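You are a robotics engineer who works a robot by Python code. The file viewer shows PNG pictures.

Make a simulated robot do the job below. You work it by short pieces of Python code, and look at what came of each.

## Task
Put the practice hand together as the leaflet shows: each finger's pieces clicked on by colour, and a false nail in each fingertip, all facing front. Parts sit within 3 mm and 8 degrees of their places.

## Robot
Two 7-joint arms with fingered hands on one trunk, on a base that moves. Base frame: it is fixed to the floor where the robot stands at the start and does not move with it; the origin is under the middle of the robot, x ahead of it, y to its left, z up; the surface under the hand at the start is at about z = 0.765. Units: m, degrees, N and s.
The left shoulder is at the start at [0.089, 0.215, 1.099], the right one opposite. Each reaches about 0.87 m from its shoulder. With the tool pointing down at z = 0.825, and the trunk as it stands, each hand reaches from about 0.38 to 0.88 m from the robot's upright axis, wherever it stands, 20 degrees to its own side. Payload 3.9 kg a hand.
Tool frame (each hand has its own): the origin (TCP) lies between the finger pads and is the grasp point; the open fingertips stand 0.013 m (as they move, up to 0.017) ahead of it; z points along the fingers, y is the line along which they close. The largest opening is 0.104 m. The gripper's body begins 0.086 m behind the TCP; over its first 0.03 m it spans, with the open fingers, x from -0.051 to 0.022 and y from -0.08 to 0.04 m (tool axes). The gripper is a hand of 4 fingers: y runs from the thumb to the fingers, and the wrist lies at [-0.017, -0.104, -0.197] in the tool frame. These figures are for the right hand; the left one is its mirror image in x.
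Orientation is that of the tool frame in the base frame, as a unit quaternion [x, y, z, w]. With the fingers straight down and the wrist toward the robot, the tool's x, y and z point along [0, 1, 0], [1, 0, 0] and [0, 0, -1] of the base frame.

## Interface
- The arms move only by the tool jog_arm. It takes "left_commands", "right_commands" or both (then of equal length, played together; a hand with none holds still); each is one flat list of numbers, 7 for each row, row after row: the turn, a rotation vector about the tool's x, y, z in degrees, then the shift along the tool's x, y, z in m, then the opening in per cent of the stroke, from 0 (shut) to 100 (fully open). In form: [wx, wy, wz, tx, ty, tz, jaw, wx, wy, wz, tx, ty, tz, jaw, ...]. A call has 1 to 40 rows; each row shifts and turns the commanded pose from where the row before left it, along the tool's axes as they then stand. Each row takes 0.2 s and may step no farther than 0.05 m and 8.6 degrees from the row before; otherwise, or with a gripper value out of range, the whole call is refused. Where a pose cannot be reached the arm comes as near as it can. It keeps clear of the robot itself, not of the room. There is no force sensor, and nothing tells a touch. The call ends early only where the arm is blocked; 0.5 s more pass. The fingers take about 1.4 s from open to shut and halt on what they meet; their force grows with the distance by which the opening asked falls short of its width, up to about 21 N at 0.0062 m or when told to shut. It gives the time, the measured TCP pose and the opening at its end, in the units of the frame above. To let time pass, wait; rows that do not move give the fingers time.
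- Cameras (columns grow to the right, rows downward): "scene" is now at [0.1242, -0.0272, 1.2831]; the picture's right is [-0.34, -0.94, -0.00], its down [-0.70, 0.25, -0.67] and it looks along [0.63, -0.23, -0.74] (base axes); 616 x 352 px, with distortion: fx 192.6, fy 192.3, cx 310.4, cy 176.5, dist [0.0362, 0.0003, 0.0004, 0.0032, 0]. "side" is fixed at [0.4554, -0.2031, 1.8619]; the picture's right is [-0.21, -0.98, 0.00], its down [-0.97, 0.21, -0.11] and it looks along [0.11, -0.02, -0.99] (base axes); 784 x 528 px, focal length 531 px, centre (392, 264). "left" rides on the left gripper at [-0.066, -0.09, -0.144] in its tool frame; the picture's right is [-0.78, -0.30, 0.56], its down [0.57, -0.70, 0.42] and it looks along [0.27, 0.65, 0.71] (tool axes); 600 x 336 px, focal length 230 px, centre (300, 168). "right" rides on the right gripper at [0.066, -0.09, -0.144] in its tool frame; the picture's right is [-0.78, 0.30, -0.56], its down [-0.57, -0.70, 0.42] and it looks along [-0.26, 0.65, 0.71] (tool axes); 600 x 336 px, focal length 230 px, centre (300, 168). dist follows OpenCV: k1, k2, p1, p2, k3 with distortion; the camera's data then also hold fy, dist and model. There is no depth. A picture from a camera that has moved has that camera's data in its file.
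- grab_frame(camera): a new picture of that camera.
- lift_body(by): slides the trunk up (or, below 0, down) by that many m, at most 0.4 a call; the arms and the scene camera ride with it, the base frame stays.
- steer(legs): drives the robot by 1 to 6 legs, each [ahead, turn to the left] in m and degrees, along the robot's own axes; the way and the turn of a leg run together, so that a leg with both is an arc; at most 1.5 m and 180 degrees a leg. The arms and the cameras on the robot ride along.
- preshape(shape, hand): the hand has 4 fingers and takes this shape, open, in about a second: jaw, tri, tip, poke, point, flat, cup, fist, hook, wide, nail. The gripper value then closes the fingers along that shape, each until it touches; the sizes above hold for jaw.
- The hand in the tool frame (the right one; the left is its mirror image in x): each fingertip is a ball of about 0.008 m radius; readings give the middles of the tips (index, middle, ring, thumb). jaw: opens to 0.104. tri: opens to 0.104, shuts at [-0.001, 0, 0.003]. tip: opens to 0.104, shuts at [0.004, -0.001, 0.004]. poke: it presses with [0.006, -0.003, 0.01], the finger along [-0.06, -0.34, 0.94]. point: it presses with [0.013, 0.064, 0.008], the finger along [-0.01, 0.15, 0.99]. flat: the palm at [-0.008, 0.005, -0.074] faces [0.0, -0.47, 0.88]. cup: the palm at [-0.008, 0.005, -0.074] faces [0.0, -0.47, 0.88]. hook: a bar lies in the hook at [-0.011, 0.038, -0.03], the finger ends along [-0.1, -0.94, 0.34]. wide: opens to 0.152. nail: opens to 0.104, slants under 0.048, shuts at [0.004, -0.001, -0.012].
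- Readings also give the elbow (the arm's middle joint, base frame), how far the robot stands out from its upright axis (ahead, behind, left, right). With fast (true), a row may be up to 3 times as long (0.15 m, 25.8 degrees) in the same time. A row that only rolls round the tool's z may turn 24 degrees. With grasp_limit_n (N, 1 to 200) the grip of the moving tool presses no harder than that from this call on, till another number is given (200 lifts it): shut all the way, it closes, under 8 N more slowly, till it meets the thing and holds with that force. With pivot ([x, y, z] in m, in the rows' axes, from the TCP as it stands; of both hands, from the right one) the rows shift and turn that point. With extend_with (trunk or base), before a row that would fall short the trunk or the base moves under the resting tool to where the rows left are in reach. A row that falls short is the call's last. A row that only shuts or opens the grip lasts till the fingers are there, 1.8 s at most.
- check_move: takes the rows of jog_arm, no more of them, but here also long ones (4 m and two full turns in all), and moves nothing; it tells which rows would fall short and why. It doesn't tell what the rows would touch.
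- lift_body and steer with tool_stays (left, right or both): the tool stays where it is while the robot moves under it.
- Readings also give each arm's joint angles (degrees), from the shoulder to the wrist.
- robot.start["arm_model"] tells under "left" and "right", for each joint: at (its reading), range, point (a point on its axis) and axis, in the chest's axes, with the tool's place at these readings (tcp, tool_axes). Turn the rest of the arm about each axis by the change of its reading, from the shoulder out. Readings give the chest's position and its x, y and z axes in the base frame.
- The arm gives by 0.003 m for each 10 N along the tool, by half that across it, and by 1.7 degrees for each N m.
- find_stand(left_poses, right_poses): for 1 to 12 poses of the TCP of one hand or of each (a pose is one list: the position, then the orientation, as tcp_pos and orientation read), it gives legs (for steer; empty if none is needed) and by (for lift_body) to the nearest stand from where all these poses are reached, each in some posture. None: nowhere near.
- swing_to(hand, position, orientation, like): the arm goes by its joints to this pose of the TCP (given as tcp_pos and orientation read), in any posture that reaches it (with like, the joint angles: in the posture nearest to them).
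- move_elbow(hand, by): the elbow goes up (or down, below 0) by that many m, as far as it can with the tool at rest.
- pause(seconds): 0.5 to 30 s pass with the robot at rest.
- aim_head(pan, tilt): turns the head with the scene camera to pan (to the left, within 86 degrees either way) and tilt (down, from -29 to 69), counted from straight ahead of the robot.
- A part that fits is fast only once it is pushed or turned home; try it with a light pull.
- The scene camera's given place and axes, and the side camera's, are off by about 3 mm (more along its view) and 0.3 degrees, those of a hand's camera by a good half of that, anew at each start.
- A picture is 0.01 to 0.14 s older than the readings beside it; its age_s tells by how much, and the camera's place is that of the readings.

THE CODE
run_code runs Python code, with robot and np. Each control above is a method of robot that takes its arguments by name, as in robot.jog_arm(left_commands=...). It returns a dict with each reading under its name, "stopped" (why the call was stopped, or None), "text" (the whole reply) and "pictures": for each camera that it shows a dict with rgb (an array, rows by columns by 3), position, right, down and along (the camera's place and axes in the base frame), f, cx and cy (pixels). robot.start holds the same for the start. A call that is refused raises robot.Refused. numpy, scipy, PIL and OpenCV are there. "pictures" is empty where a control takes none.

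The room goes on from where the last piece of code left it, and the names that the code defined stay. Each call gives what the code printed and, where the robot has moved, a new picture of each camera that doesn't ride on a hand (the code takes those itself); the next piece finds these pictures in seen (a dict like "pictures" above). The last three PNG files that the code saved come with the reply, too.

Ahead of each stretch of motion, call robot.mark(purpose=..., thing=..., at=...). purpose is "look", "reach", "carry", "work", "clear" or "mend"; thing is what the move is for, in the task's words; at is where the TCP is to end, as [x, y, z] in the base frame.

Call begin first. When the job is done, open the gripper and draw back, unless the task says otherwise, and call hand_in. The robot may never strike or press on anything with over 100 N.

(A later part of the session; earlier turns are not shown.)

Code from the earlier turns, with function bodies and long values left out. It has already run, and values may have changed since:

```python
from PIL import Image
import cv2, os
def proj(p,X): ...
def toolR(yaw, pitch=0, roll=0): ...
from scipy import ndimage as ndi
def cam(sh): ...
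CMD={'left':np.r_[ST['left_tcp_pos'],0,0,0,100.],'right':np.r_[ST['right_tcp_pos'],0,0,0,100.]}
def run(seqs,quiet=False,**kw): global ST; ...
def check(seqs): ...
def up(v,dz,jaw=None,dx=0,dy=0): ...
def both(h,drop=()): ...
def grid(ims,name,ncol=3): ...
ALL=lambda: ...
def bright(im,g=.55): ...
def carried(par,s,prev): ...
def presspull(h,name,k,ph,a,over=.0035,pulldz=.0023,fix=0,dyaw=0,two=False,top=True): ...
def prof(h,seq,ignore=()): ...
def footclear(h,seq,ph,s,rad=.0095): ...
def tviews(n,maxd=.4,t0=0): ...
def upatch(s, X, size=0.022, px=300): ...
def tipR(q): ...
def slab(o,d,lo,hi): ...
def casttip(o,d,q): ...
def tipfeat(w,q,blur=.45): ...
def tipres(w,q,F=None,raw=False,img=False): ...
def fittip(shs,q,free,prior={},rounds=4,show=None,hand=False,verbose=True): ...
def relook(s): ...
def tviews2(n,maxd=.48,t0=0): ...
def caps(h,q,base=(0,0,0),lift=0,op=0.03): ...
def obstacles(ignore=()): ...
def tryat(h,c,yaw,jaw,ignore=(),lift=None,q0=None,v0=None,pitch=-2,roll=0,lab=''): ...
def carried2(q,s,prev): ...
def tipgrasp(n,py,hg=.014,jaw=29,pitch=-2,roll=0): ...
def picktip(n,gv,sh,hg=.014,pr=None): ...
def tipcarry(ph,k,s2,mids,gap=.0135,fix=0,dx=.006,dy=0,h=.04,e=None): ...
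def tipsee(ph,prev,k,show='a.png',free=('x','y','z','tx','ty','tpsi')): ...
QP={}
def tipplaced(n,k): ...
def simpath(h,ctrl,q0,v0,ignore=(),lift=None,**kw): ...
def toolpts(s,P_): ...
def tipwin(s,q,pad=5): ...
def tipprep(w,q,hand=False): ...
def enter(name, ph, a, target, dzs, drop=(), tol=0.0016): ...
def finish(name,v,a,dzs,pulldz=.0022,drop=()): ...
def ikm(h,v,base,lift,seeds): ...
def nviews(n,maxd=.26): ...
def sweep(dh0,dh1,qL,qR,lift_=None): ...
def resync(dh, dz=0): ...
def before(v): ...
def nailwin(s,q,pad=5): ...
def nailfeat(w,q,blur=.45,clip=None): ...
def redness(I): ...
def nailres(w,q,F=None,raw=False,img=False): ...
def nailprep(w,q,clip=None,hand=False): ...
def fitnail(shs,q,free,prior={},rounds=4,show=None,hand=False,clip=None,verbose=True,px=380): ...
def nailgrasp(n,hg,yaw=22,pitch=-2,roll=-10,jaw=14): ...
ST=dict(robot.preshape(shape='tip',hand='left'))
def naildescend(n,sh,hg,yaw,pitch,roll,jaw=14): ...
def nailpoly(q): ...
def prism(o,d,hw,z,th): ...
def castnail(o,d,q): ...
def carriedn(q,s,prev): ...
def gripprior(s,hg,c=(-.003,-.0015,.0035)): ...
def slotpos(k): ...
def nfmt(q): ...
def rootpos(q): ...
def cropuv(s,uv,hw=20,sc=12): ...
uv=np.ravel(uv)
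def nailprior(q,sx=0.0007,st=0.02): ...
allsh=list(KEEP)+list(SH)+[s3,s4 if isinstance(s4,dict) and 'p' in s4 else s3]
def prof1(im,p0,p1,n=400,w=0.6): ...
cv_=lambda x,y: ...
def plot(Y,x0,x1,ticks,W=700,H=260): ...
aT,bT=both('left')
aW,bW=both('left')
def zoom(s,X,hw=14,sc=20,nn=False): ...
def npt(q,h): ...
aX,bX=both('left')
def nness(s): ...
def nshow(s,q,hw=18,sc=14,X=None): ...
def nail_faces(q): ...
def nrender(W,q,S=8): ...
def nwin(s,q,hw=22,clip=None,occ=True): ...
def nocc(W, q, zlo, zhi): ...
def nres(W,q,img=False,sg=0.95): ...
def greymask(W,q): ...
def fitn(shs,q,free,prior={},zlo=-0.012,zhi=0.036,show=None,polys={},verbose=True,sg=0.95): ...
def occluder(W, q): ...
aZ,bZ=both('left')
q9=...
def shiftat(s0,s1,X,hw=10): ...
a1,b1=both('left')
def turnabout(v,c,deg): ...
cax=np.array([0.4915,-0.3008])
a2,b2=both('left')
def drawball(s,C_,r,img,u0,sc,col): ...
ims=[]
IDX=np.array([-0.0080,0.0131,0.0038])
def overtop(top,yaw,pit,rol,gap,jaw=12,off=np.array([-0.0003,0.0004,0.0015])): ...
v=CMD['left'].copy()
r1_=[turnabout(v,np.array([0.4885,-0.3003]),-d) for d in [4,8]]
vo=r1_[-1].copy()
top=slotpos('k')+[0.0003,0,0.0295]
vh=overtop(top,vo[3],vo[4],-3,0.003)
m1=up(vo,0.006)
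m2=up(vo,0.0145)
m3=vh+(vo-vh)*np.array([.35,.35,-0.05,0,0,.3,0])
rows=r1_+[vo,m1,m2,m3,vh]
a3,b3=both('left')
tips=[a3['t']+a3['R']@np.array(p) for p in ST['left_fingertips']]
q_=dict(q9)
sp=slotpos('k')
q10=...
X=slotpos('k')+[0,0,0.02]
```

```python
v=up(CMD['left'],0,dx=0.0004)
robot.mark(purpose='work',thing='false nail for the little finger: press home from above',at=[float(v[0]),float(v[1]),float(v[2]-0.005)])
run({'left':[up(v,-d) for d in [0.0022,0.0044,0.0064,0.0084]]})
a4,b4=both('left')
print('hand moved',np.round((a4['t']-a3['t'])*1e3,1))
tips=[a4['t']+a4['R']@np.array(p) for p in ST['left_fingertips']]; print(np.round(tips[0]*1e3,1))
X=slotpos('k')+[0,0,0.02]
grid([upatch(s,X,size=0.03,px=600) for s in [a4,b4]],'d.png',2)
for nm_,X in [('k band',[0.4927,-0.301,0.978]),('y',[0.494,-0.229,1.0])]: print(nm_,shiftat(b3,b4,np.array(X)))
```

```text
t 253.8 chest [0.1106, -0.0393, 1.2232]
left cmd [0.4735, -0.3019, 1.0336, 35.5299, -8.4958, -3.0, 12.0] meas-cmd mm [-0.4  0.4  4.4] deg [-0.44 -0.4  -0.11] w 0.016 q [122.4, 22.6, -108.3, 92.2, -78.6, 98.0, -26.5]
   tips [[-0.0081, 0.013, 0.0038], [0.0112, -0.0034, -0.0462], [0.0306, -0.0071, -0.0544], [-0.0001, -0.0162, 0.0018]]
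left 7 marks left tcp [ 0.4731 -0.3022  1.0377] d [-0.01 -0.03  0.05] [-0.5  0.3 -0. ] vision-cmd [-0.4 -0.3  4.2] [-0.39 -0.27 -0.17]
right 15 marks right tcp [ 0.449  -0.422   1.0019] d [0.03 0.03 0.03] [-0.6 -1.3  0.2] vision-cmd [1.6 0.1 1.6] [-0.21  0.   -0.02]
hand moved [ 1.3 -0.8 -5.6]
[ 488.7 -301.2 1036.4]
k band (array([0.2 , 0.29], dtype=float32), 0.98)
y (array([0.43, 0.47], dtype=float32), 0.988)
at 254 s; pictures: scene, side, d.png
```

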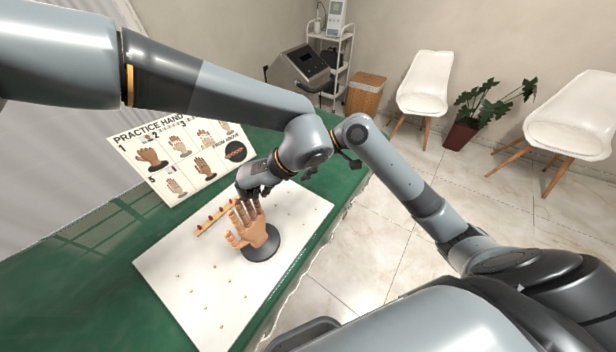

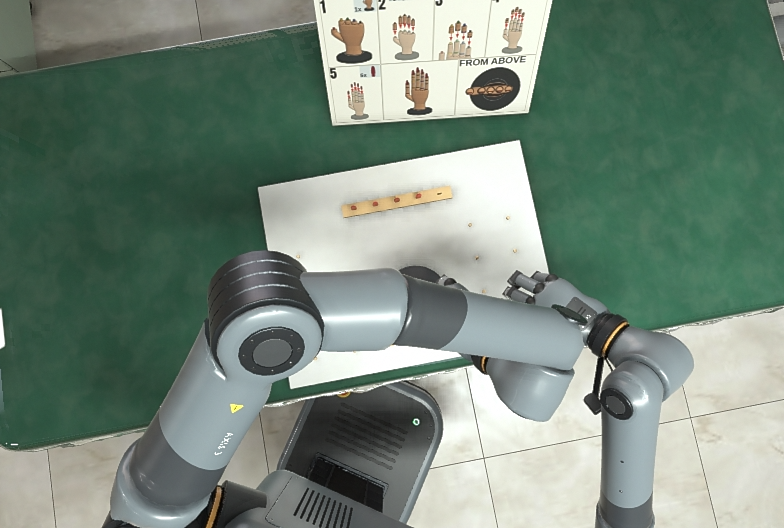

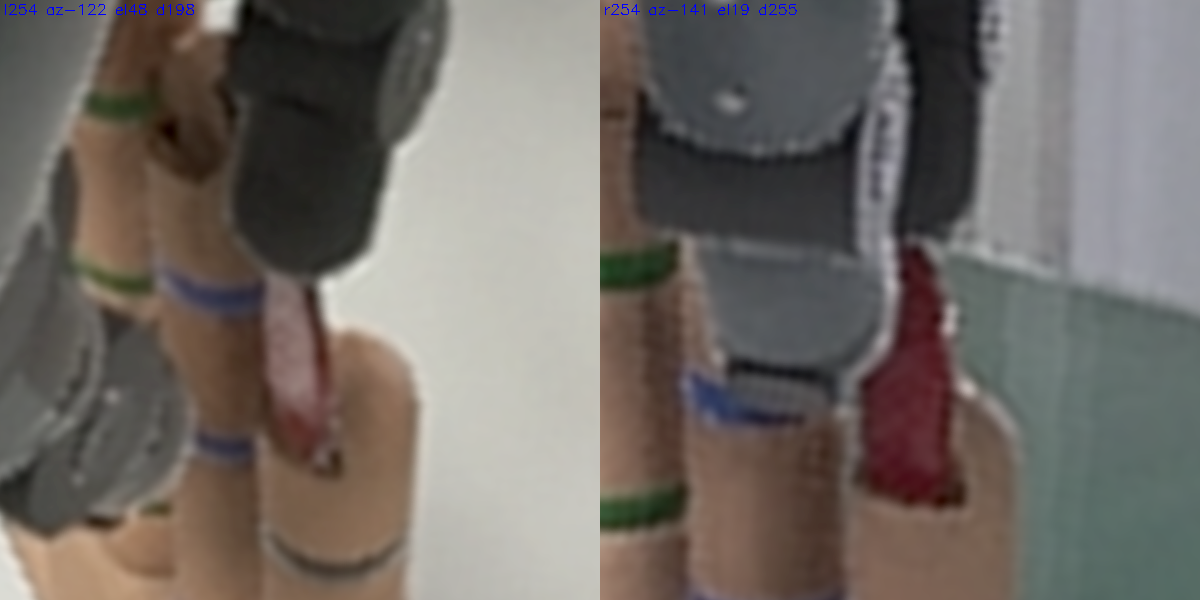

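```python
v=CMD['left'].copy()
run({'left':[up(v,-0.0014)]},quiet=True)
a5,b5=both('left'); print('hand moved',np.round((a5['t']-a4['t'])*1e3,1))
sp=slotpos('k')
def gripnail(pt,yaw,pit,rol,jaw=12,off=np.array([-0.0003,0.0004,0.0015])):
    return np.array([*(pt-toolR(yaw,pit,rol)@GN-off),yaw,pit,rol,jaw])
GN=np.array([-0.0028,-0.0008,0.0038])
vg=gripnail(sp+[0.0002,0,0.0225],30,-8.5,-2); print(vg)
v=CMD['left'].copy()
m1=up(v,0.0075); m2=v+(vg-v)*0.55; m2[2]=v[2]+0.0085; m3=vg.copy(); m3[2]=v[2]+0.005; m3[:2]+=(v-vg)[:2]*0.06
rows=[m1,m2,m3,up(vg,0.003),vg]
prof('left',rows)
robot.mark(purpose='work',thing='false nail for the little finger: light pull to try the fit',at=[float(x) for x in vg[:3]])
run({'left':rows})
a6,b6=both('left')
X=slotpos('k')+[0,0,0.02]
grid([upatch(s,X,size=0.03,px=400) for s in [a5,b5,a6,b6]],'d.png',4)
print('nail - grip point',np.round((sp+[0,0,0.0225]-a6['t']-a6['R']@GN)*1e3,1))
```

```text
left 7 marks left tcp [ 0.4728 -0.3022  1.0383] d [-0.02 -0.04  0.05] [-0.6  0.3 -0.2] vision-cmd [-0.7 -0.3  6.1] [-0.43 -0.38 -0.14]
right 15 marks right tcp [ 0.4488 -0.4218  1.002 ] d [0.04 0.04 0.03] [-0.6 -1.3  0.2] vision-cmd [1.4 0.2 1.7] [-0.21 -0.01 -0.02]
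hand moved [-0.3 -0.   0.6]
[ 0.4874 -0.298   1.0284 30.     -8.5    -2.     12.    ]
2:i2 6:i2 7:i3 7:i3 4:r1 | joint margin 17
t 255.4 chest [0.111, -0.0398, 1.2231]
left cmd [0.4874, -0.298, 1.0284, 30.0, -8.5, -2.0, 12.0] meas-cmd mm [1.2 0.4 0.8] deg [-0.24  0.15  0.02] w 0.014 q [121.9, 25.1, -109.2, 95.0, -82.2, 95.2, -31.0]
   tips [[-0.0079, 0.0136, 0.0037], [0.0112, -0.0034, -0.0462], [0.0306, -0.0071, -0.0544], [-0.0001, -0.0162, 0.0018]]
left 8 marks left tcp [ 0.4867 -0.2973  1.0297] d [0.12 0.06 0.11] [-0.5  0.5 -0.1] vision-cmd [-0.7  0.7  1.3] [-0.26  0.04 -0.05]
right 15 marks right tcp [ 0.4491 -0.4224  1.0017] d [0.06 0.06 0.03] [-0.8 -1.2  0.1] vision-cmd [ 1.7 -0.4  1.4] [-0.17 -0.   -0.02]
nail - grip point [ 0.2 -0.2  0.2]
at 255 s; pictures: scene, side, d.png
```

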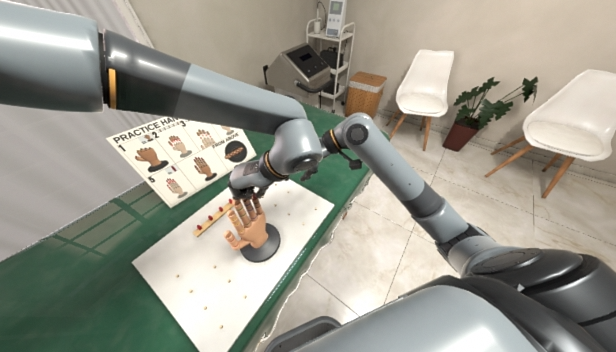

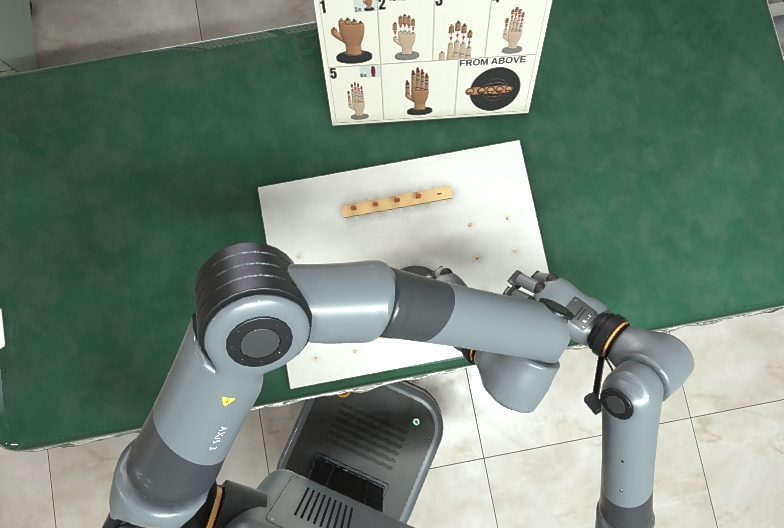

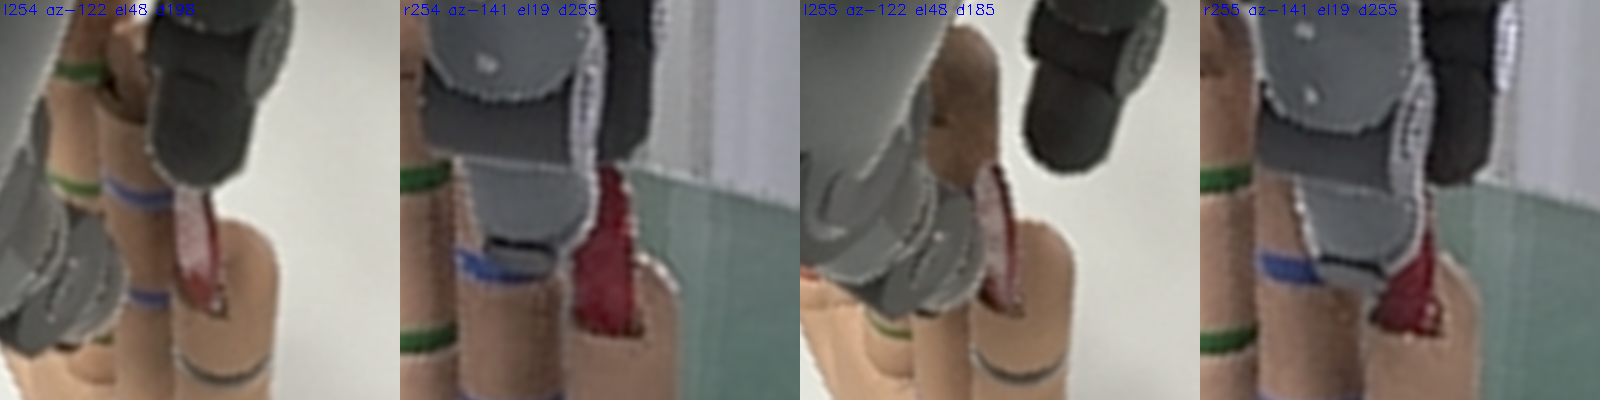

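```python
v=up(CMD['left'],0,jaw=0)
run({'left':[v]},grasp_limit_n=3,quiet=True)
a7,b7=both('left'); print(ST['left_fingertips'])
run({'left':[up(v,0.0015),up(v,0.003),up(v,0.0045)]})
a8,b8=both('left')
print('hand moved',np.round((a8['t']-a7['t'])*1e3,1))
X=slotpos('k')+[0,0,0.010]
grid([upatch(s,X,size=0.02,px=500) for s in [a7,b7,a8,b8]],'d.png',2)
```

```text
left 9 marks left tcp [ 0.4868 -0.2975  1.0301] d [0.11 0.06 0.08] [-0.5  0.3 -0.2] vision-cmd [-0.6  0.5  1.7] [-0.31  0.02  0.01]
right 15 marks right tcp [ 0.4493 -0.4223  1.0016] d [0.04 0.04 0.02] [-0.8 -1.3  0.1] vision-cmd [ 1.9 -0.3  1.3] [-0.19  0.02 -0.02]
[[-0.0073, 0.0036, 0.0044], [0.0106, -0.0027, -0.0482], [0.0295, -0.0075, -0.0556], [0.0008, -0.0088, 0.0034]]
t 257.4 chest [0.1108, -0.0393, 1.2255]
left cmd [0.4874, -0.298, 1.0329, 30.0, -8.5, -2.0, 0.0] meas-cmd mm [ 0.5 -0.9  2.3] deg [-0.24  0.15  0.02] w 0.0001 q [122.2, 25.4, -108.9, 94.9, -81.9, 95.6, -31.3]
   tips [[-0.0073, 0.0036, 0.0044], [0.0104, -0.0023, -0.0527], [0.0299, -0.0059, -0.0598], [0.0002, -0.0084, 0.0031]]
left 9 marks left tcp [ 0.4874 -0.2981  1.0336] d [-0.02 -0.06 -0.02] [-0.3 -0.5  0.2] vision-cmd [-0.  -0.1  0.8] [-0.26  0.07  0.15]
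right 15 marks right tcp [ 0.4492 -0.4223  1.0017] d [0.04 0.04 0.03] [-0.7 -1.2  0.1] vision-cmd [ 1.8 -0.3  1.4] [-0.17  0.02 -0.02]
hand moved [ 0.6 -0.6  3.5]
at 257 s; pictures: scene, side, d.png
```

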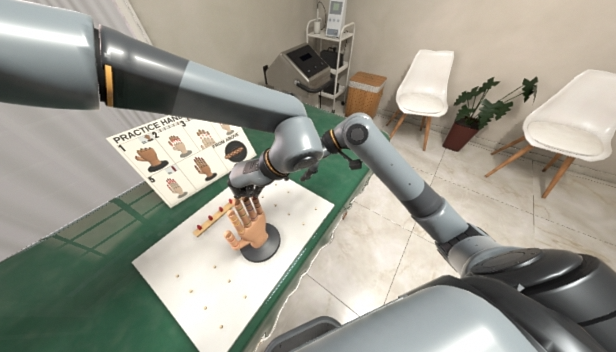

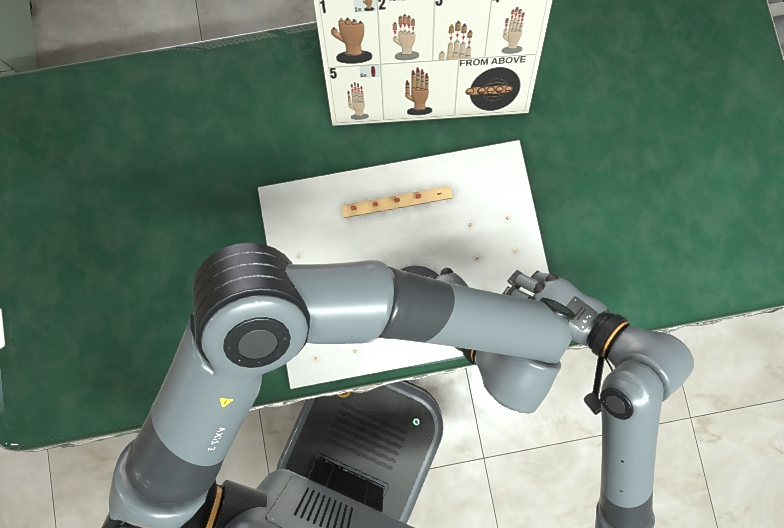

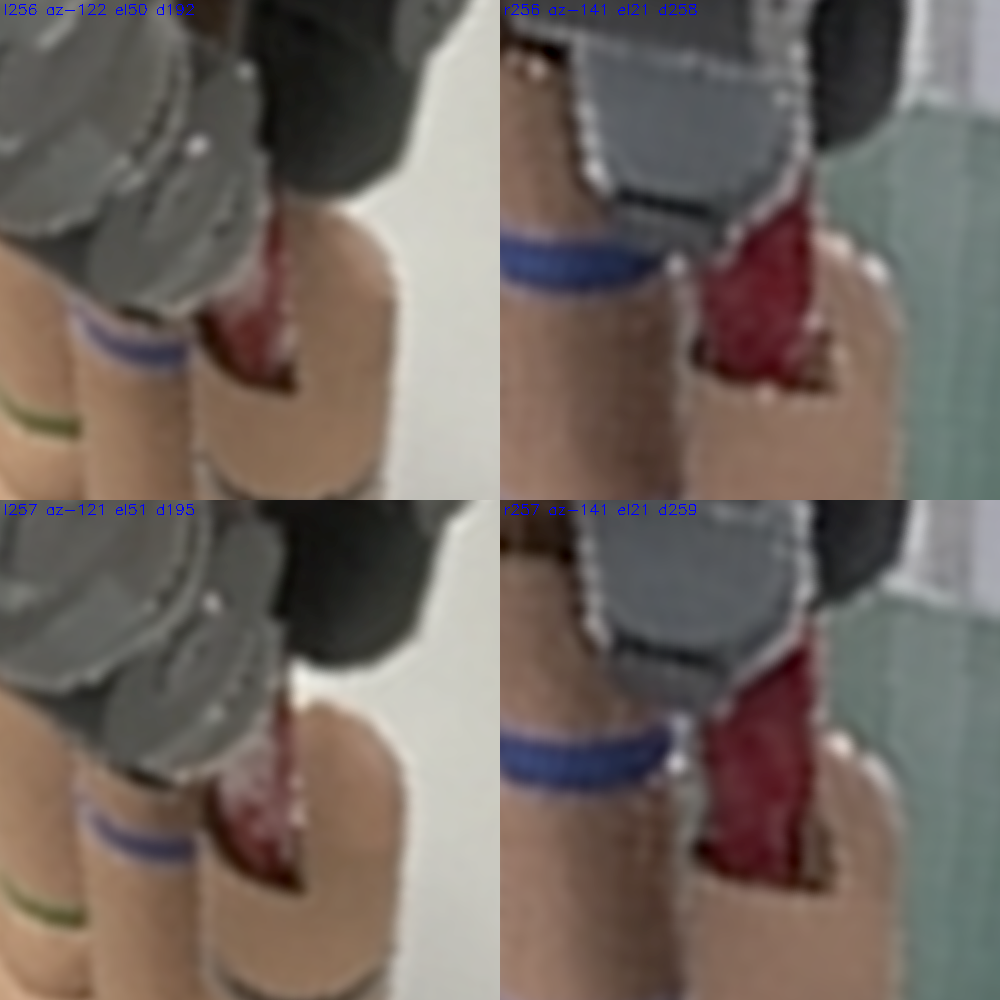

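```python
q_=dict(q9); sp=slotpos('k'); q_.update(x=sp[0],y=sp[1],z=sp[2]-0.002,tx=0,ty=0,tpsi=np.radians(-8))
for nm_,s in [('b3',b3),('b4',b4),('b5',b5),('b6',b6),('b7',b7),('b8',b8)]:
    print(nm_,end=' '); qq=fitn([s],q_,['y','z','tx'],zlo=0.004)
def nprofile(s,X,hs):
    o=np.array(s['p']['position']); d=X-o; e=np.cross(d,[0,0,1]); e/=np.linalg.norm(e); N_=nness(s); out=[]
    t=np.linspace(-0.008,0.008,65)
    for h in hs:
        U=proj(cam(s),X+[0,0,h]+t[:,None]*e); y=ndi.map_coordinates(N_,[U[:,1],U[:,0]],order=1); y=np.clip(y,0,None)
        out.append(y.sum()*0.25/np.percentile(y,92))
    return np.round(out,1)
hs=np.arange(0.001,0.02,0.002)
for s in [b3,b4,b7,b8]: print(nprofile(s,sp,hs))
Image.fromarray(np.hstack([zoom(s,sp+[0,0,0.01],hw=16,sc=11) for s in [b3,b5,b7,b8]])).save('c.png')
```

```text
b3 nail {'x': 488.2, 'y': -300.6, 'z': 999.7, 'tx': -1.7, 'ty': 0.0, 'tpsi': -8.0} root [ 488.2 -300.8  994.5] sd {'y': 0.24, 'z': 0.23, 'tx': 0.71} rms [1.15]
b4 nail {'x': 488.2, 'y': -300.4, 'z': 1006.5, 'tx': -2.5, 'ty': 0.0, 'tpsi': -8.0} root [ 488.2 -300.6 1001.3] sd {'y': 0.3, 'z': 1.41, 'tx': 1.78} rms [0.79]
b5 nail {'x': 488.2, 'y': -300.9, 'z': 1004.5, 'tx': -4.7, 'ty': 0.0, 'tpsi': -8.0} root [ 488.2 -301.3  999.3] sd {'y': 0.37, 'z': 1.58, 'tx': 1.7} rms [0.91]
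b6 nail {'x': 488.2, 'y': -300.3, 'z': 1001.4, 'tx': 0.4, 'ty': 0.0, 'tpsi': -8.0} root [ 488.2 -300.2  996.2] sd {'y': 2.08, 'z': 13.11, 'tx': 11.71} rms [1.08]
b7 nail {'x': 488.2, 'y': -300.4, 'z': 1005.5, 'tx': -3.2, 'ty': 0.0, 'tpsi': -8.0} root [ 488.2 -300.7 1000.4] sd {'y': 0.48, 'z': 1.8, 'tx': 3.51} rms [0.96]
b8 nail {'x': 488.2, 'y': -300.2, 'z': 1009.5, 'tx': 1.0, 'ty': 0.0, 'tpsi': -8.0} root [ 488.2 -300.1 1004.3] sd {'y': 0.23, 'z': 0.98, 'tx': 2.15} rms [1.02]
[7.5 8.2 8.5 9.2 9.6 9.7 9.2 8.3 8.  7.4]
[7.7 8.  8.4 8.3 8.7 8.6 7.3 5.9 5.3 5.2]
[7.7 8.6 8.8 9.  8.3 6.2 5.  4.  5.5 8.6]
[6.8 7.  7.5 8.2 9.3 9.5 8.5 6.6 5.  4.3]
at 257 s; pictures: c.png
```

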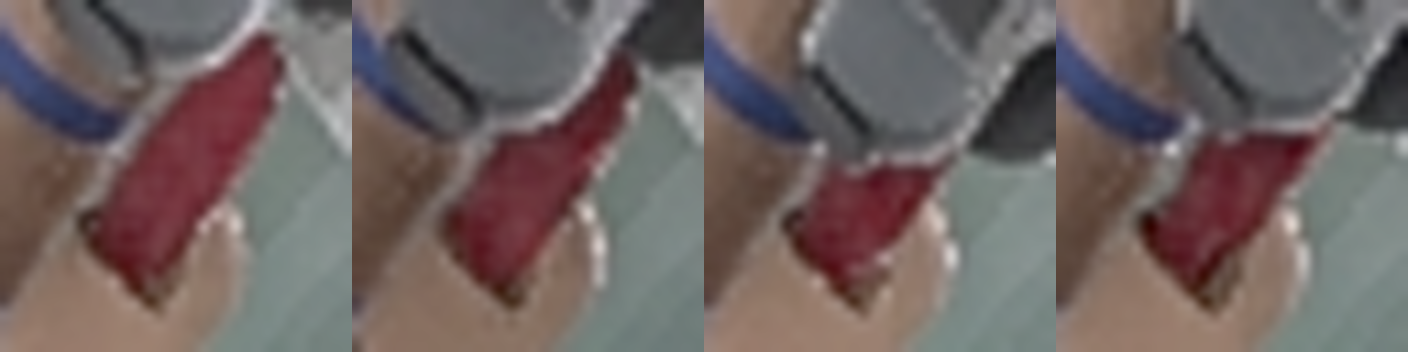

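```python
sS=robot.grab_frame(camera='side')['pictures']['side']
im=np.array(sS['rgb']); Image.fromarray(cv2.resize(im[0:135,310:560],None,fx=5,fy=5,interpolation=cv2.INTER_CUBIC)).save('c.png')
# views that show the whole leaflet
res_=[]
for i,s in enumerate(allsh):
    try:
        o=np.array(s['p']['position']); ok=True; dd=[]
        for X in [np.array([0.85,-0.13,0.82]),np.array([0.90,-0.13,0.95]),np.array([0.90,-0.25,0.95])]:
            u=np.ravel(proj(cam(s),X)); H_,W_=s['p']['rgb'].shape[:2]; d=np.dot(X-o,s['p']['along']); dd.append(d)
            ok&=(d>0 and 0<u[0]<W_ and 0<u[1]<H_)
        if ok: res_.append((round(s['p']['f']/np.mean(dd)),i,s['cam']))
    except: pass
res_.sort(reverse=True); print(res_[:15])
ims=[cv2.resize(np.array(allsh[i]['p']['rgb']),(900,504),interpolation=cv2.INTER_CUBIC) for _,i,_ in res_[:12:3]]
Image.fromarray(np.vstack([np.hstack(ims[:2]),np.hstack(ims[2:4])])).save('d.png')
```

```text
[(772, 67, 'left'), (769, 68, 'left'), (729, 162, 'left'), (728, 125, 'left'), (723, 126, 'left'), (708, 108, 'left'), (707, 109, 'left'), (690, 178, 'left'), (690, 177, 'left'), (690, 129, 'left'), (690, 127, 'left'), (687, 65, 'left'), (678, 123, 'left'), (674, 102, 'left'), (668, 25, 'left')]
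at 257 s; pictures: c.png, d.png
```

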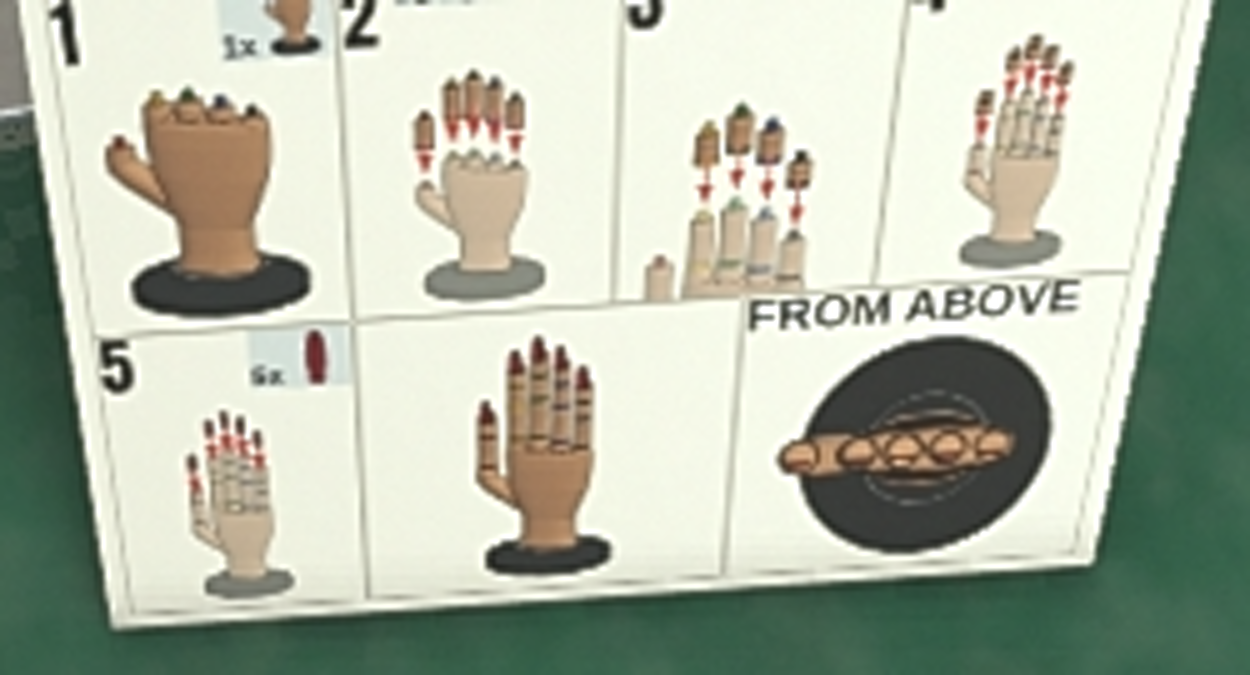

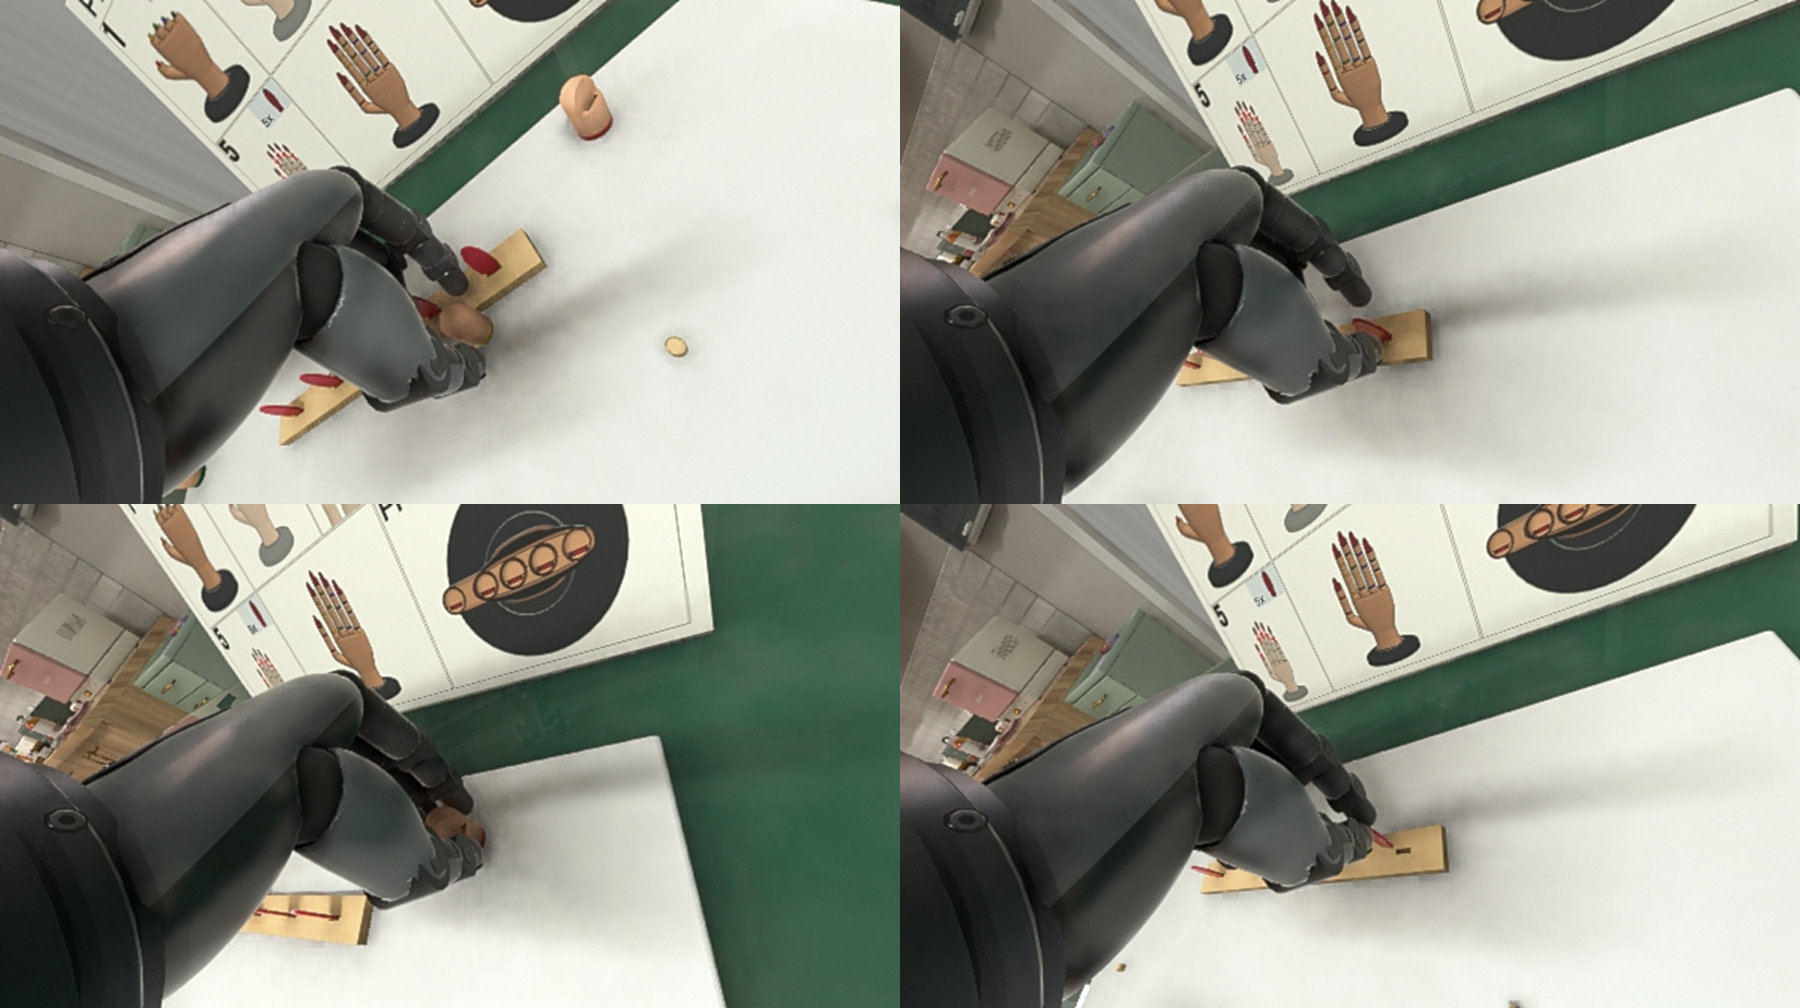

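```python
def upn(s,X,size=0.02,px=400):
    return np.array(upatch(s,X,size=size,px=px))
X=sp+[0,0,0.02]
ims=[]
for s in [aT,a3,a4,a5,a6]:
    I_=upn(s,X,0.02,320).copy()
    o=np.array(s['p']['position']); el=np.arcsin((o-X)[2]/np.linalg.norm(o-X)); d=np.linalg.norm(o-X)
    for h in [0,0.024,0.026,0.028,0.030]:
        dz=h-0.02; y=160-8000*dz*np.cos(el)*d/(d-dz*np.sin(el)); cv2.line(I_,(120,int(y)),(135,int(y)),(0,255,255),1); cv2.line(I_,(185,int(y)),(200,int(y)),(0,255,255),1)
    ims.append(I_)
ims2=[]
for s in [b3,b4,b5,b7,b8]:
    I_=upn(s,X,0.02,320).copy()
    o=np.array(s['p']['position']); el=np.arcsin((o-X)[2]/np.linalg.norm(o-X)); d=np.linalg.norm(o-X)
    for h in [0,0.024,0.026,0.028,0.030]:
        dz=h-0.02; y=160-8000*dz*np.cos(el)*d/(d-dz*np.sin(el)); cv2.line(I_,(110,int(y)),(125,int(y)),(0,255,255),1); cv2.line(I_,(195,int(y)),(210,int(y)),(0,255,255),1)
    ims2.append(I_)
Image.fromarray(np.vstack([np.hstack(ims),np.hstack(ims2)])).save('c.png')
q_=dict(q9); q_.update(x=sp[0],y=sp[1],z=sp[2]-0.0035,tx=0,ty=0,tpsi=np.radians(-8))
for nm_,s in [('aT',aT),('a3',a3),('a6',a6)]:
    print(nm_,end=' '); qq=fitnail([s],dict(q_),['x','z','ty','tpsi'],prior={'x':(sp[0],0.0004),'tpsi':(-0.12,0.08)},rounds=4,hand=True,clip=sp[2])
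qq=fitnail([a3,b3],dict(q_),['x','y','z','tx','ty','tpsi'],prior={'x':(sp[0],0.0004),'tpsi':(-0.12,0.08)},rounds=4,hand=True,clip=sp[2],show='d.png')
```

```text
aT nail {'x': 488.2, 'y': -300.2, 'z': 999.3, 'tx': 0.0, 'ty': 1.1, 'tpsi': -3.6} sd {'x': 0.25, 'z': 0.51, 'ty': 0.58, 'tpsi': 2.25} sg [11.5]
a3 nail {'x': 488.2, 'y': -300.2, 'z': 999.7, 'tx': 0.0, 'ty': -0.0, 'tpsi': -6.3} sd {'x': 0.19, 'z': 0.43, 'ty': 0.51, 'tpsi': 2.32} sg [15.7]
a6 nail {'x': 488.3, 'y': -300.2, 'z': 1000.9, 'tx': 0.0, 'ty': -1.7, 'tpsi': -6.9} sd {'x': 0.16, 'z': 0.45, 'ty': 0.51, 'tpsi': 1.41} sg [12.1]
nail {'x': 488.3, 'y': -300.4, 'z': 1000.2, 'tx': 0.3, 'ty': -0.7, 'tpsi': -7.7} sd {'x': 0.18, 'y': 0.21, 'z': 0.17, 'tx': 0.68, 'ty': 0.49, 'tpsi': 1.0} sg [15.4, 8.3]
at 257 s; pictures: c.png, d.png
```

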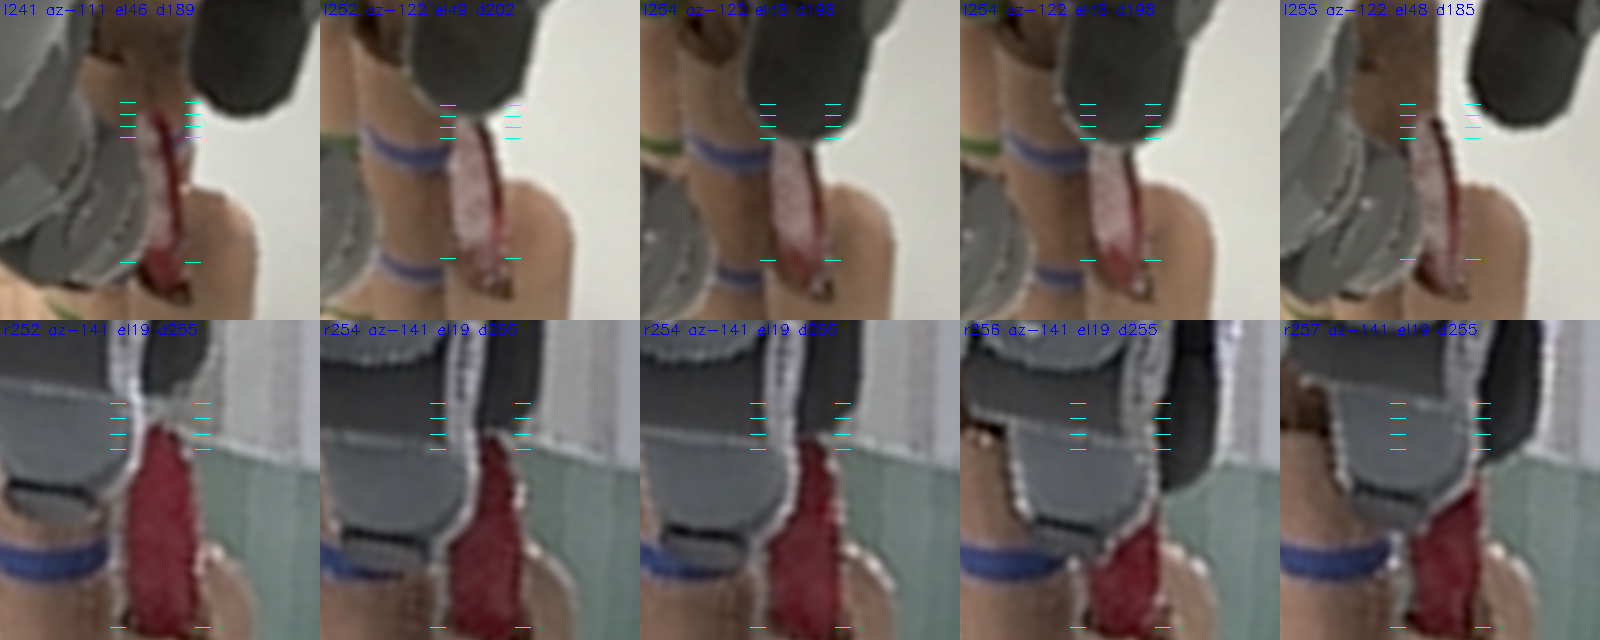

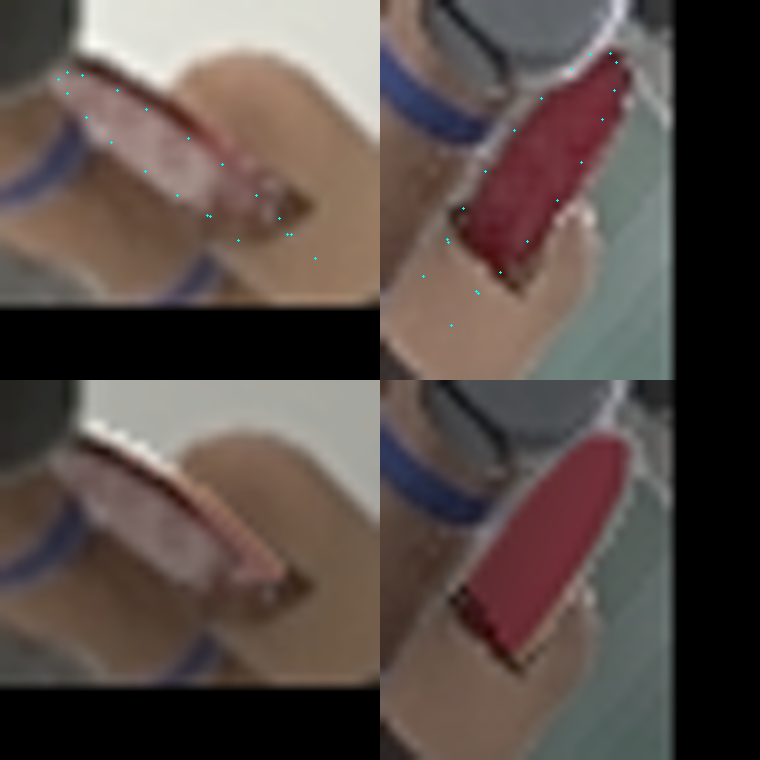

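```python
v=CMD['left'].copy()
robot.mark(purpose='work',thing='false nail for the little finger: lift and press home again',at=[float(v[0]),float(v[1]),float(v[2]-0.006)])
run({'left':[up(v,0.0015),up(v,-0.001),up(v,-0.0035)]},grasp_limit_n=10,quiet=True)
E=[both('left')]; print(ST['left_fingertips'])
run({'left':[up(v,-0.006),up(v,-0.008),up(v,-0.0095)]},quiet=True)
E.append(both('left')); print(ST['left_fingertips'])
def thumbshift(s0,s1,X,hw=9):
    try:
        u=np.ravel(proj(cam(s0),X)); u0,v0=int(round(u[0])),int(round(u[1]))
        g=lambda s:cv2.GaussianBlur(cv2.cvtColor(np.array(s['p']['rgb']),cv2.COLOR_RGB2GRAY).astype(np.float32),(0,0),0.8)
        A=g(s0)[v0-hw:v0+hw,u0-hw:u0+hw]; B_=g(s1)[v0-hw-14:v0+hw+14,u0-hw-14:u0+hw+14]
        r=cv2.matchTemplate(B_,A,cv2.TM_CCOEFF_NORMED); j=np.unravel_index(r.argmax(),r.shape)
        M=np.array([[1,0,j[1]],[0,1,j[0]]],np.float32)
        cc,M=cv2.findTransformECC(A,B_,M,cv2.MOTION_TRANSLATION,(3,100,1e-6),None,1)
        d=M[:,2]-14
    except Exception as e: return None
    o=np.array(s0['p']['position']); e=np.cross(X-o,[0,0,1]); e/=np.linalg.norm(e)
    J=np.stack([np.ravel(proj(cam(s0),X+w*0.001))-u for w in (e,np.array([0,0,1.]))],1)
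    bg,_=shiftat(s0,s1,np.array([0.494,-0.229,0.985]))
    return np.round(np.linalg.solve(J,d-bg),2),round(cc,3)
th=a8['t']+a8['R']@np.array([0,-0.018,-0.004])
print('a7->a8',thumbshift(b8,b7,th))
for (a_,b_),c_ in zip(E,[-3.5,-9.5]): print('cmd',c_,'vision',np.round((a_['t']-a8['t'])*1e3,1),'thumb',thumbshift(b8,b_,th))
X=slotpos('k')+[0,0,0.010]
grid([upatch(s,X,size=0.02,px=500) for s in [E[0][0],E[0][1],E[1][0],E[1][1]]],'d.png',2)
```

```text
left 9 marks left tcp [ 0.4873 -0.298   1.0302] d [0.06 0.02 0.09] [-0.8  0.6 -0.4] vision-cmd [-0.1 -0.   0.8] [-0.26  0.1   0.01]
right 15 marks right tcp [ 0.4493 -0.4223  1.0017] d [ 0.03 -0.02  0.03] [-0.5 -0.6 -0.1] vision-cmd [ 1.9 -0.2  1.4] [-0.21  0.02 -0.04]
[[-0.0068, 0.0024, 0.0042], [0.0116, -0.0025, -0.0566], [0.0298, -0.0049, -0.0638], [0.0024, -0.0075, 0.003]]
left 8 marks left tcp [ 0.4868 -0.2988  1.0279] d [0.05 0.   0.06] [-0.3 -0.2 -0. ] vision-cmd [-0.6 -0.8  4.5] [-0.48 -0.12  0.15]
right 15 marks right tcp [ 0.4486 -0.4219  1.0022] d [-0.05  0.03 -0.02] [-0.3  0.1 -0.4] vision-cmd [1.2 0.2 1.9] [-0.25 -0.02 -0.04]
[[-0.0068, 0.0024, 0.0042], [0.0109, -0.0023, -0.0572], [0.0298, -0.0049, -0.0638], [0.0019, -0.0059, 0.0018]]
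a7->a8 (array([-0.28, -3.87]), 0.867)
cmd -3.5 vision [-0.1  0.  -3.4] thumb (array([-0.8 , -2.89]), 0.82)
cmd -9.5 vision [-0.6 -0.7 -5.7] thumb (array([-1.1 , -4.97]), 0.778)
at 259 s; pictures: scene, side, d.png
```

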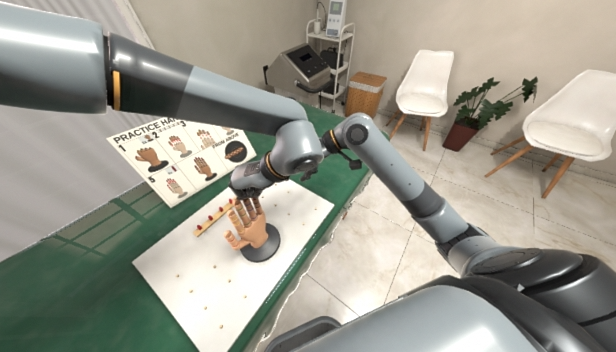

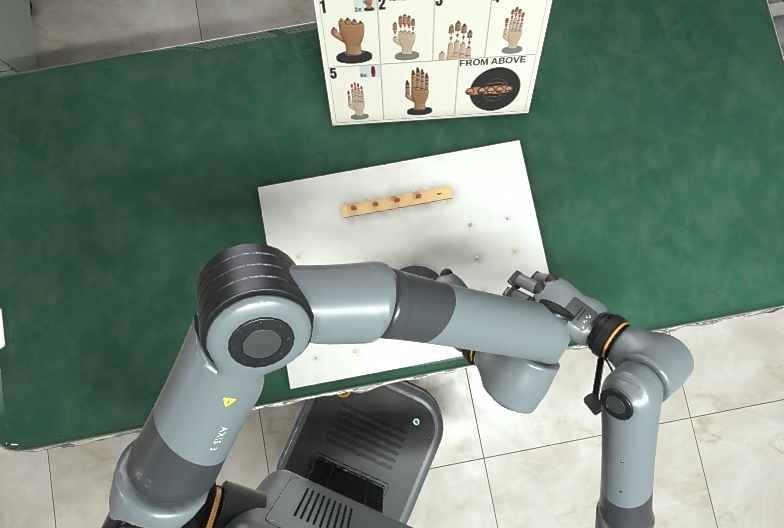

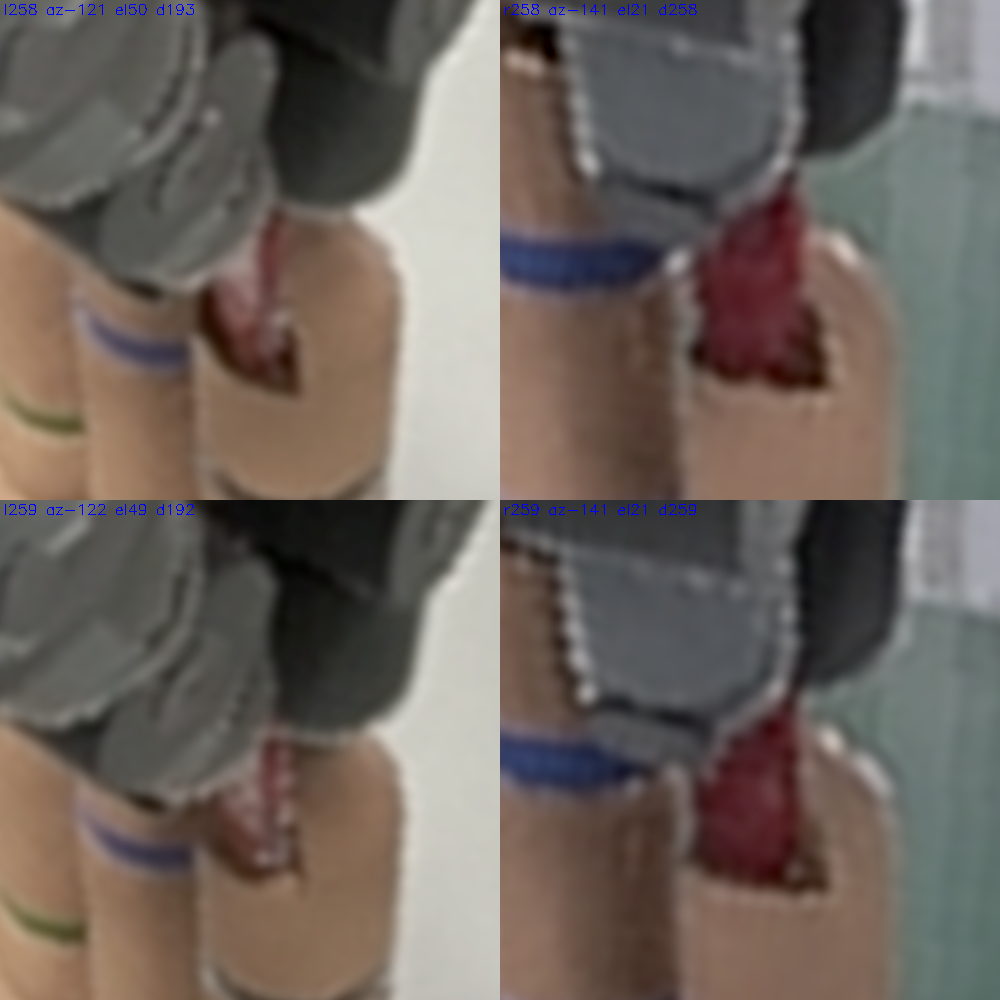

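```python
v=CMD['left'].copy()
robot.mark(purpose='work',thing='false nail for the little finger: light pull to try the fit',at=[float(v[0]),float(v[1]),float(v[2]+0.006)])
E2=[]
for d in [0.004,0.0055]:
    run({'left':[up(v,d)]},quiet=True)
    E2.append(both('left')); a_,b_=E2[-1]
    print('cmd',round((CMD['left'][2]-a8['cmd']['left'][2])*1e3,1),'vision',np.round((a_['t']-a8['t'])*1e3,1),'thumb',thumbshift(b8,b_,th),thumbshift(E[1][1],b_,th-[0,0,0.005]),ST['left_fingertips'][::3])
    print(nprofile(b_,sp,hs))
print(nprofile(E[0][1],sp,hs),nprofile(E[1][1],sp,hs))
Image.fromarray(np.hstack([zoom(s,sp+[0,0,0.01],hw=16,sc=11) for s in [E[0][1],E[1][1],E2[0][1],E2[1][1]]])).save('c.png')
```

```text
left 9 marks left tcp [ 0.4871 -0.2979  1.0285] d [ 0.06 -0.02 -0.01] [-0.8  0.4  0.2] vision-cmd [-0.3  0.1  1.2] [-0.34  0.06  0.07]
right 15 marks right tcp [ 0.4492 -0.4224  1.0014] d [ 0.06 -0.01 -0.03] [-0.2 -1.1 -0. ] vision-cmd [ 1.8 -0.3  1.1] [-0.17  0.02 -0.04]
cmd -5.5 vision [-0.3  0.1 -5.1] thumb (array([-1.01, -3.67]), 0.815) (array([0.06, 1.12]), 0.968) [[-0.0068, 0.0024, 0.0042], [0.0013, -0.0076, 0.0034]]
[7.9 7.9 8.1 8.8 8.2 6.1 5.  5.3 7.2 9.9]
left 9 marks left tcp [ 0.4869 -0.2976  1.0294] d [0.11 0.03 0.03] [-0.5  0.6 -0.1] vision-cmd [-0.5  0.4  0.6] [-0.25  0.16  0.  ]
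right 15 marks right tcp [ 0.4493 -0.4224  1.0016] d [ 0.08 -0.   -0.03] [-0.1 -1.1 -0.1] vision-cmd [ 1.9 -0.4  1.3] [-0.18 -0.   -0.03]
cmd -4.0 vision [-0.5  0.4 -4.2] thumb (array([-1.07, -2.92]), 0.806) (array([0.06, 1.72]), 0.948) [[-0.0068, 0.0024, 0.0042], [0.0009, -0.0071, 0.003]]
[7.6 8.2 8.6 9.2 9.3 6.9 5.  5.  5.8 7. ]
[7.4 7.9 8.5 9.1 9.3 7.4 5.8 4.4 5.8 6. ] [ 7.1  8.1  8.1  8.3  7.6  6.4  5.2  6.1  7.4 10.8]
at 260 s; pictures: scene, side, c.png
```

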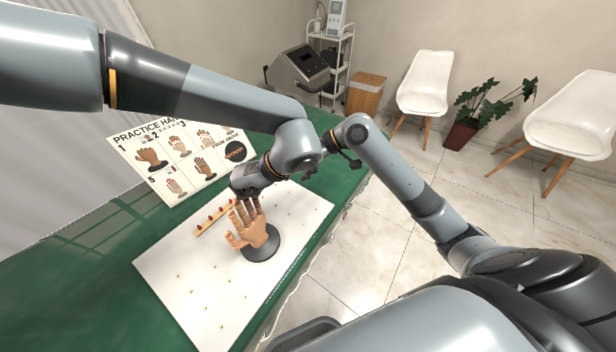

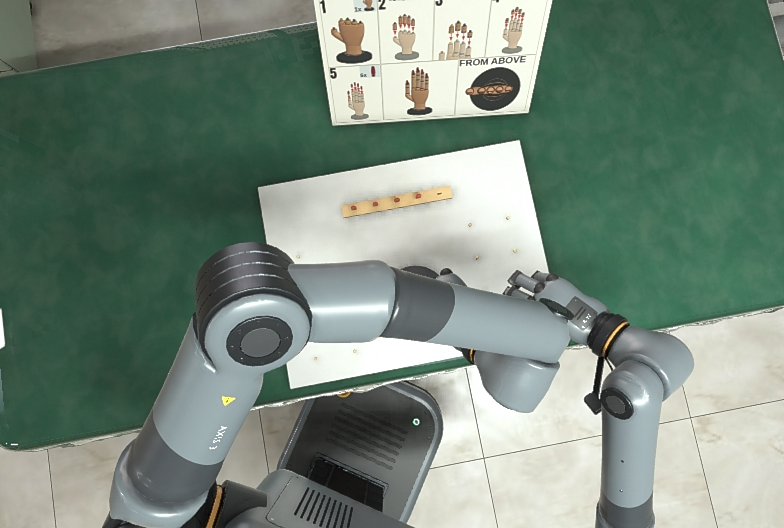

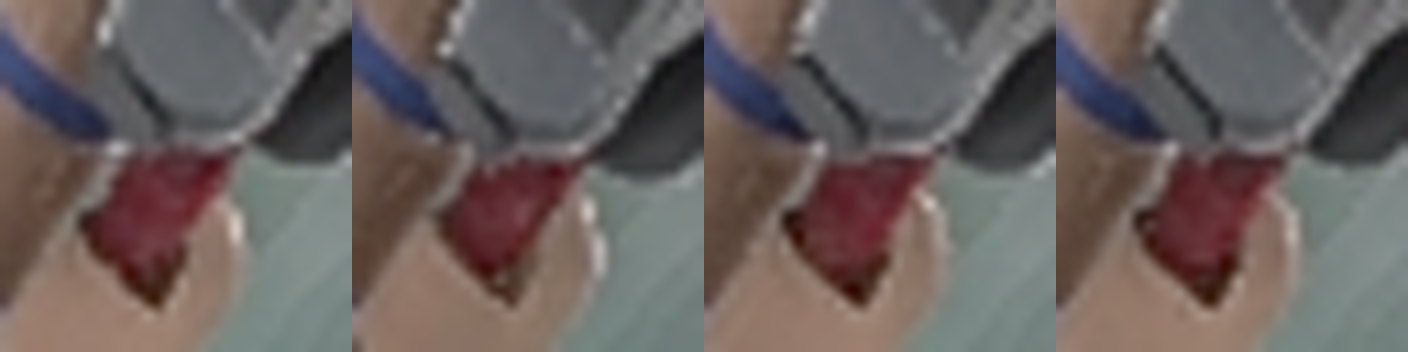

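```python
run({'left':[up(CMD['left'],0.0015)]},quiet=True)
E2.append(both('left')); a_,b_=E2[-1]
print('cmd',round((CMD['left'][2]-a8['cmd']['left'][2])*1e3,1),'vision',np.round((a_['t']-a8['t'])*1e3,1),'thumb',thumbshift(b8,b_,th),thumbshift(E[1][1],b_,th-[0,0,0.005]),ST['left_fingertips'][::3])
print(nprofile(b_,sp,hs))
Image.fromarray(np.hstack([zoom(s,sp+[0,0,0.01],hw=16,sc=11) for s in [E[1][1],E2[0][1],E2[1][1],E2[2][1]]])).save('c.png')
```

```text
left 9 marks left tcp [ 0.4864 -0.2976  1.0309] d [0.19 0.03 0.14] [-1.   0.1  0.5] vision-cmd [-1.   0.4  0.5] [-0.3   0.06 -0.  ]
right 15 marks right tcp [ 0.4492 -0.4224  1.0017] d [ 0.09  0.02 -0.04] [-0.2 -1.  -0.2] vision-cmd [ 1.8 -0.4  1.4] [-0.19 -0.03 -0.02]
cmd -2.5 vision [-0.9  0.4 -2.7] thumb (array([-0.93, -1.63]), 0.879) (array([0.27, 2.97]), 0.953) [[-0.0068, 0.0024, 0.0042], [0.0009, -0.0071, 0.003]]
[6.9 7.5 7.9 9.  9.2 8.1 5.9 4.3 4.8 5.6]
at 261 s; pictures: scene, side, c.png
```

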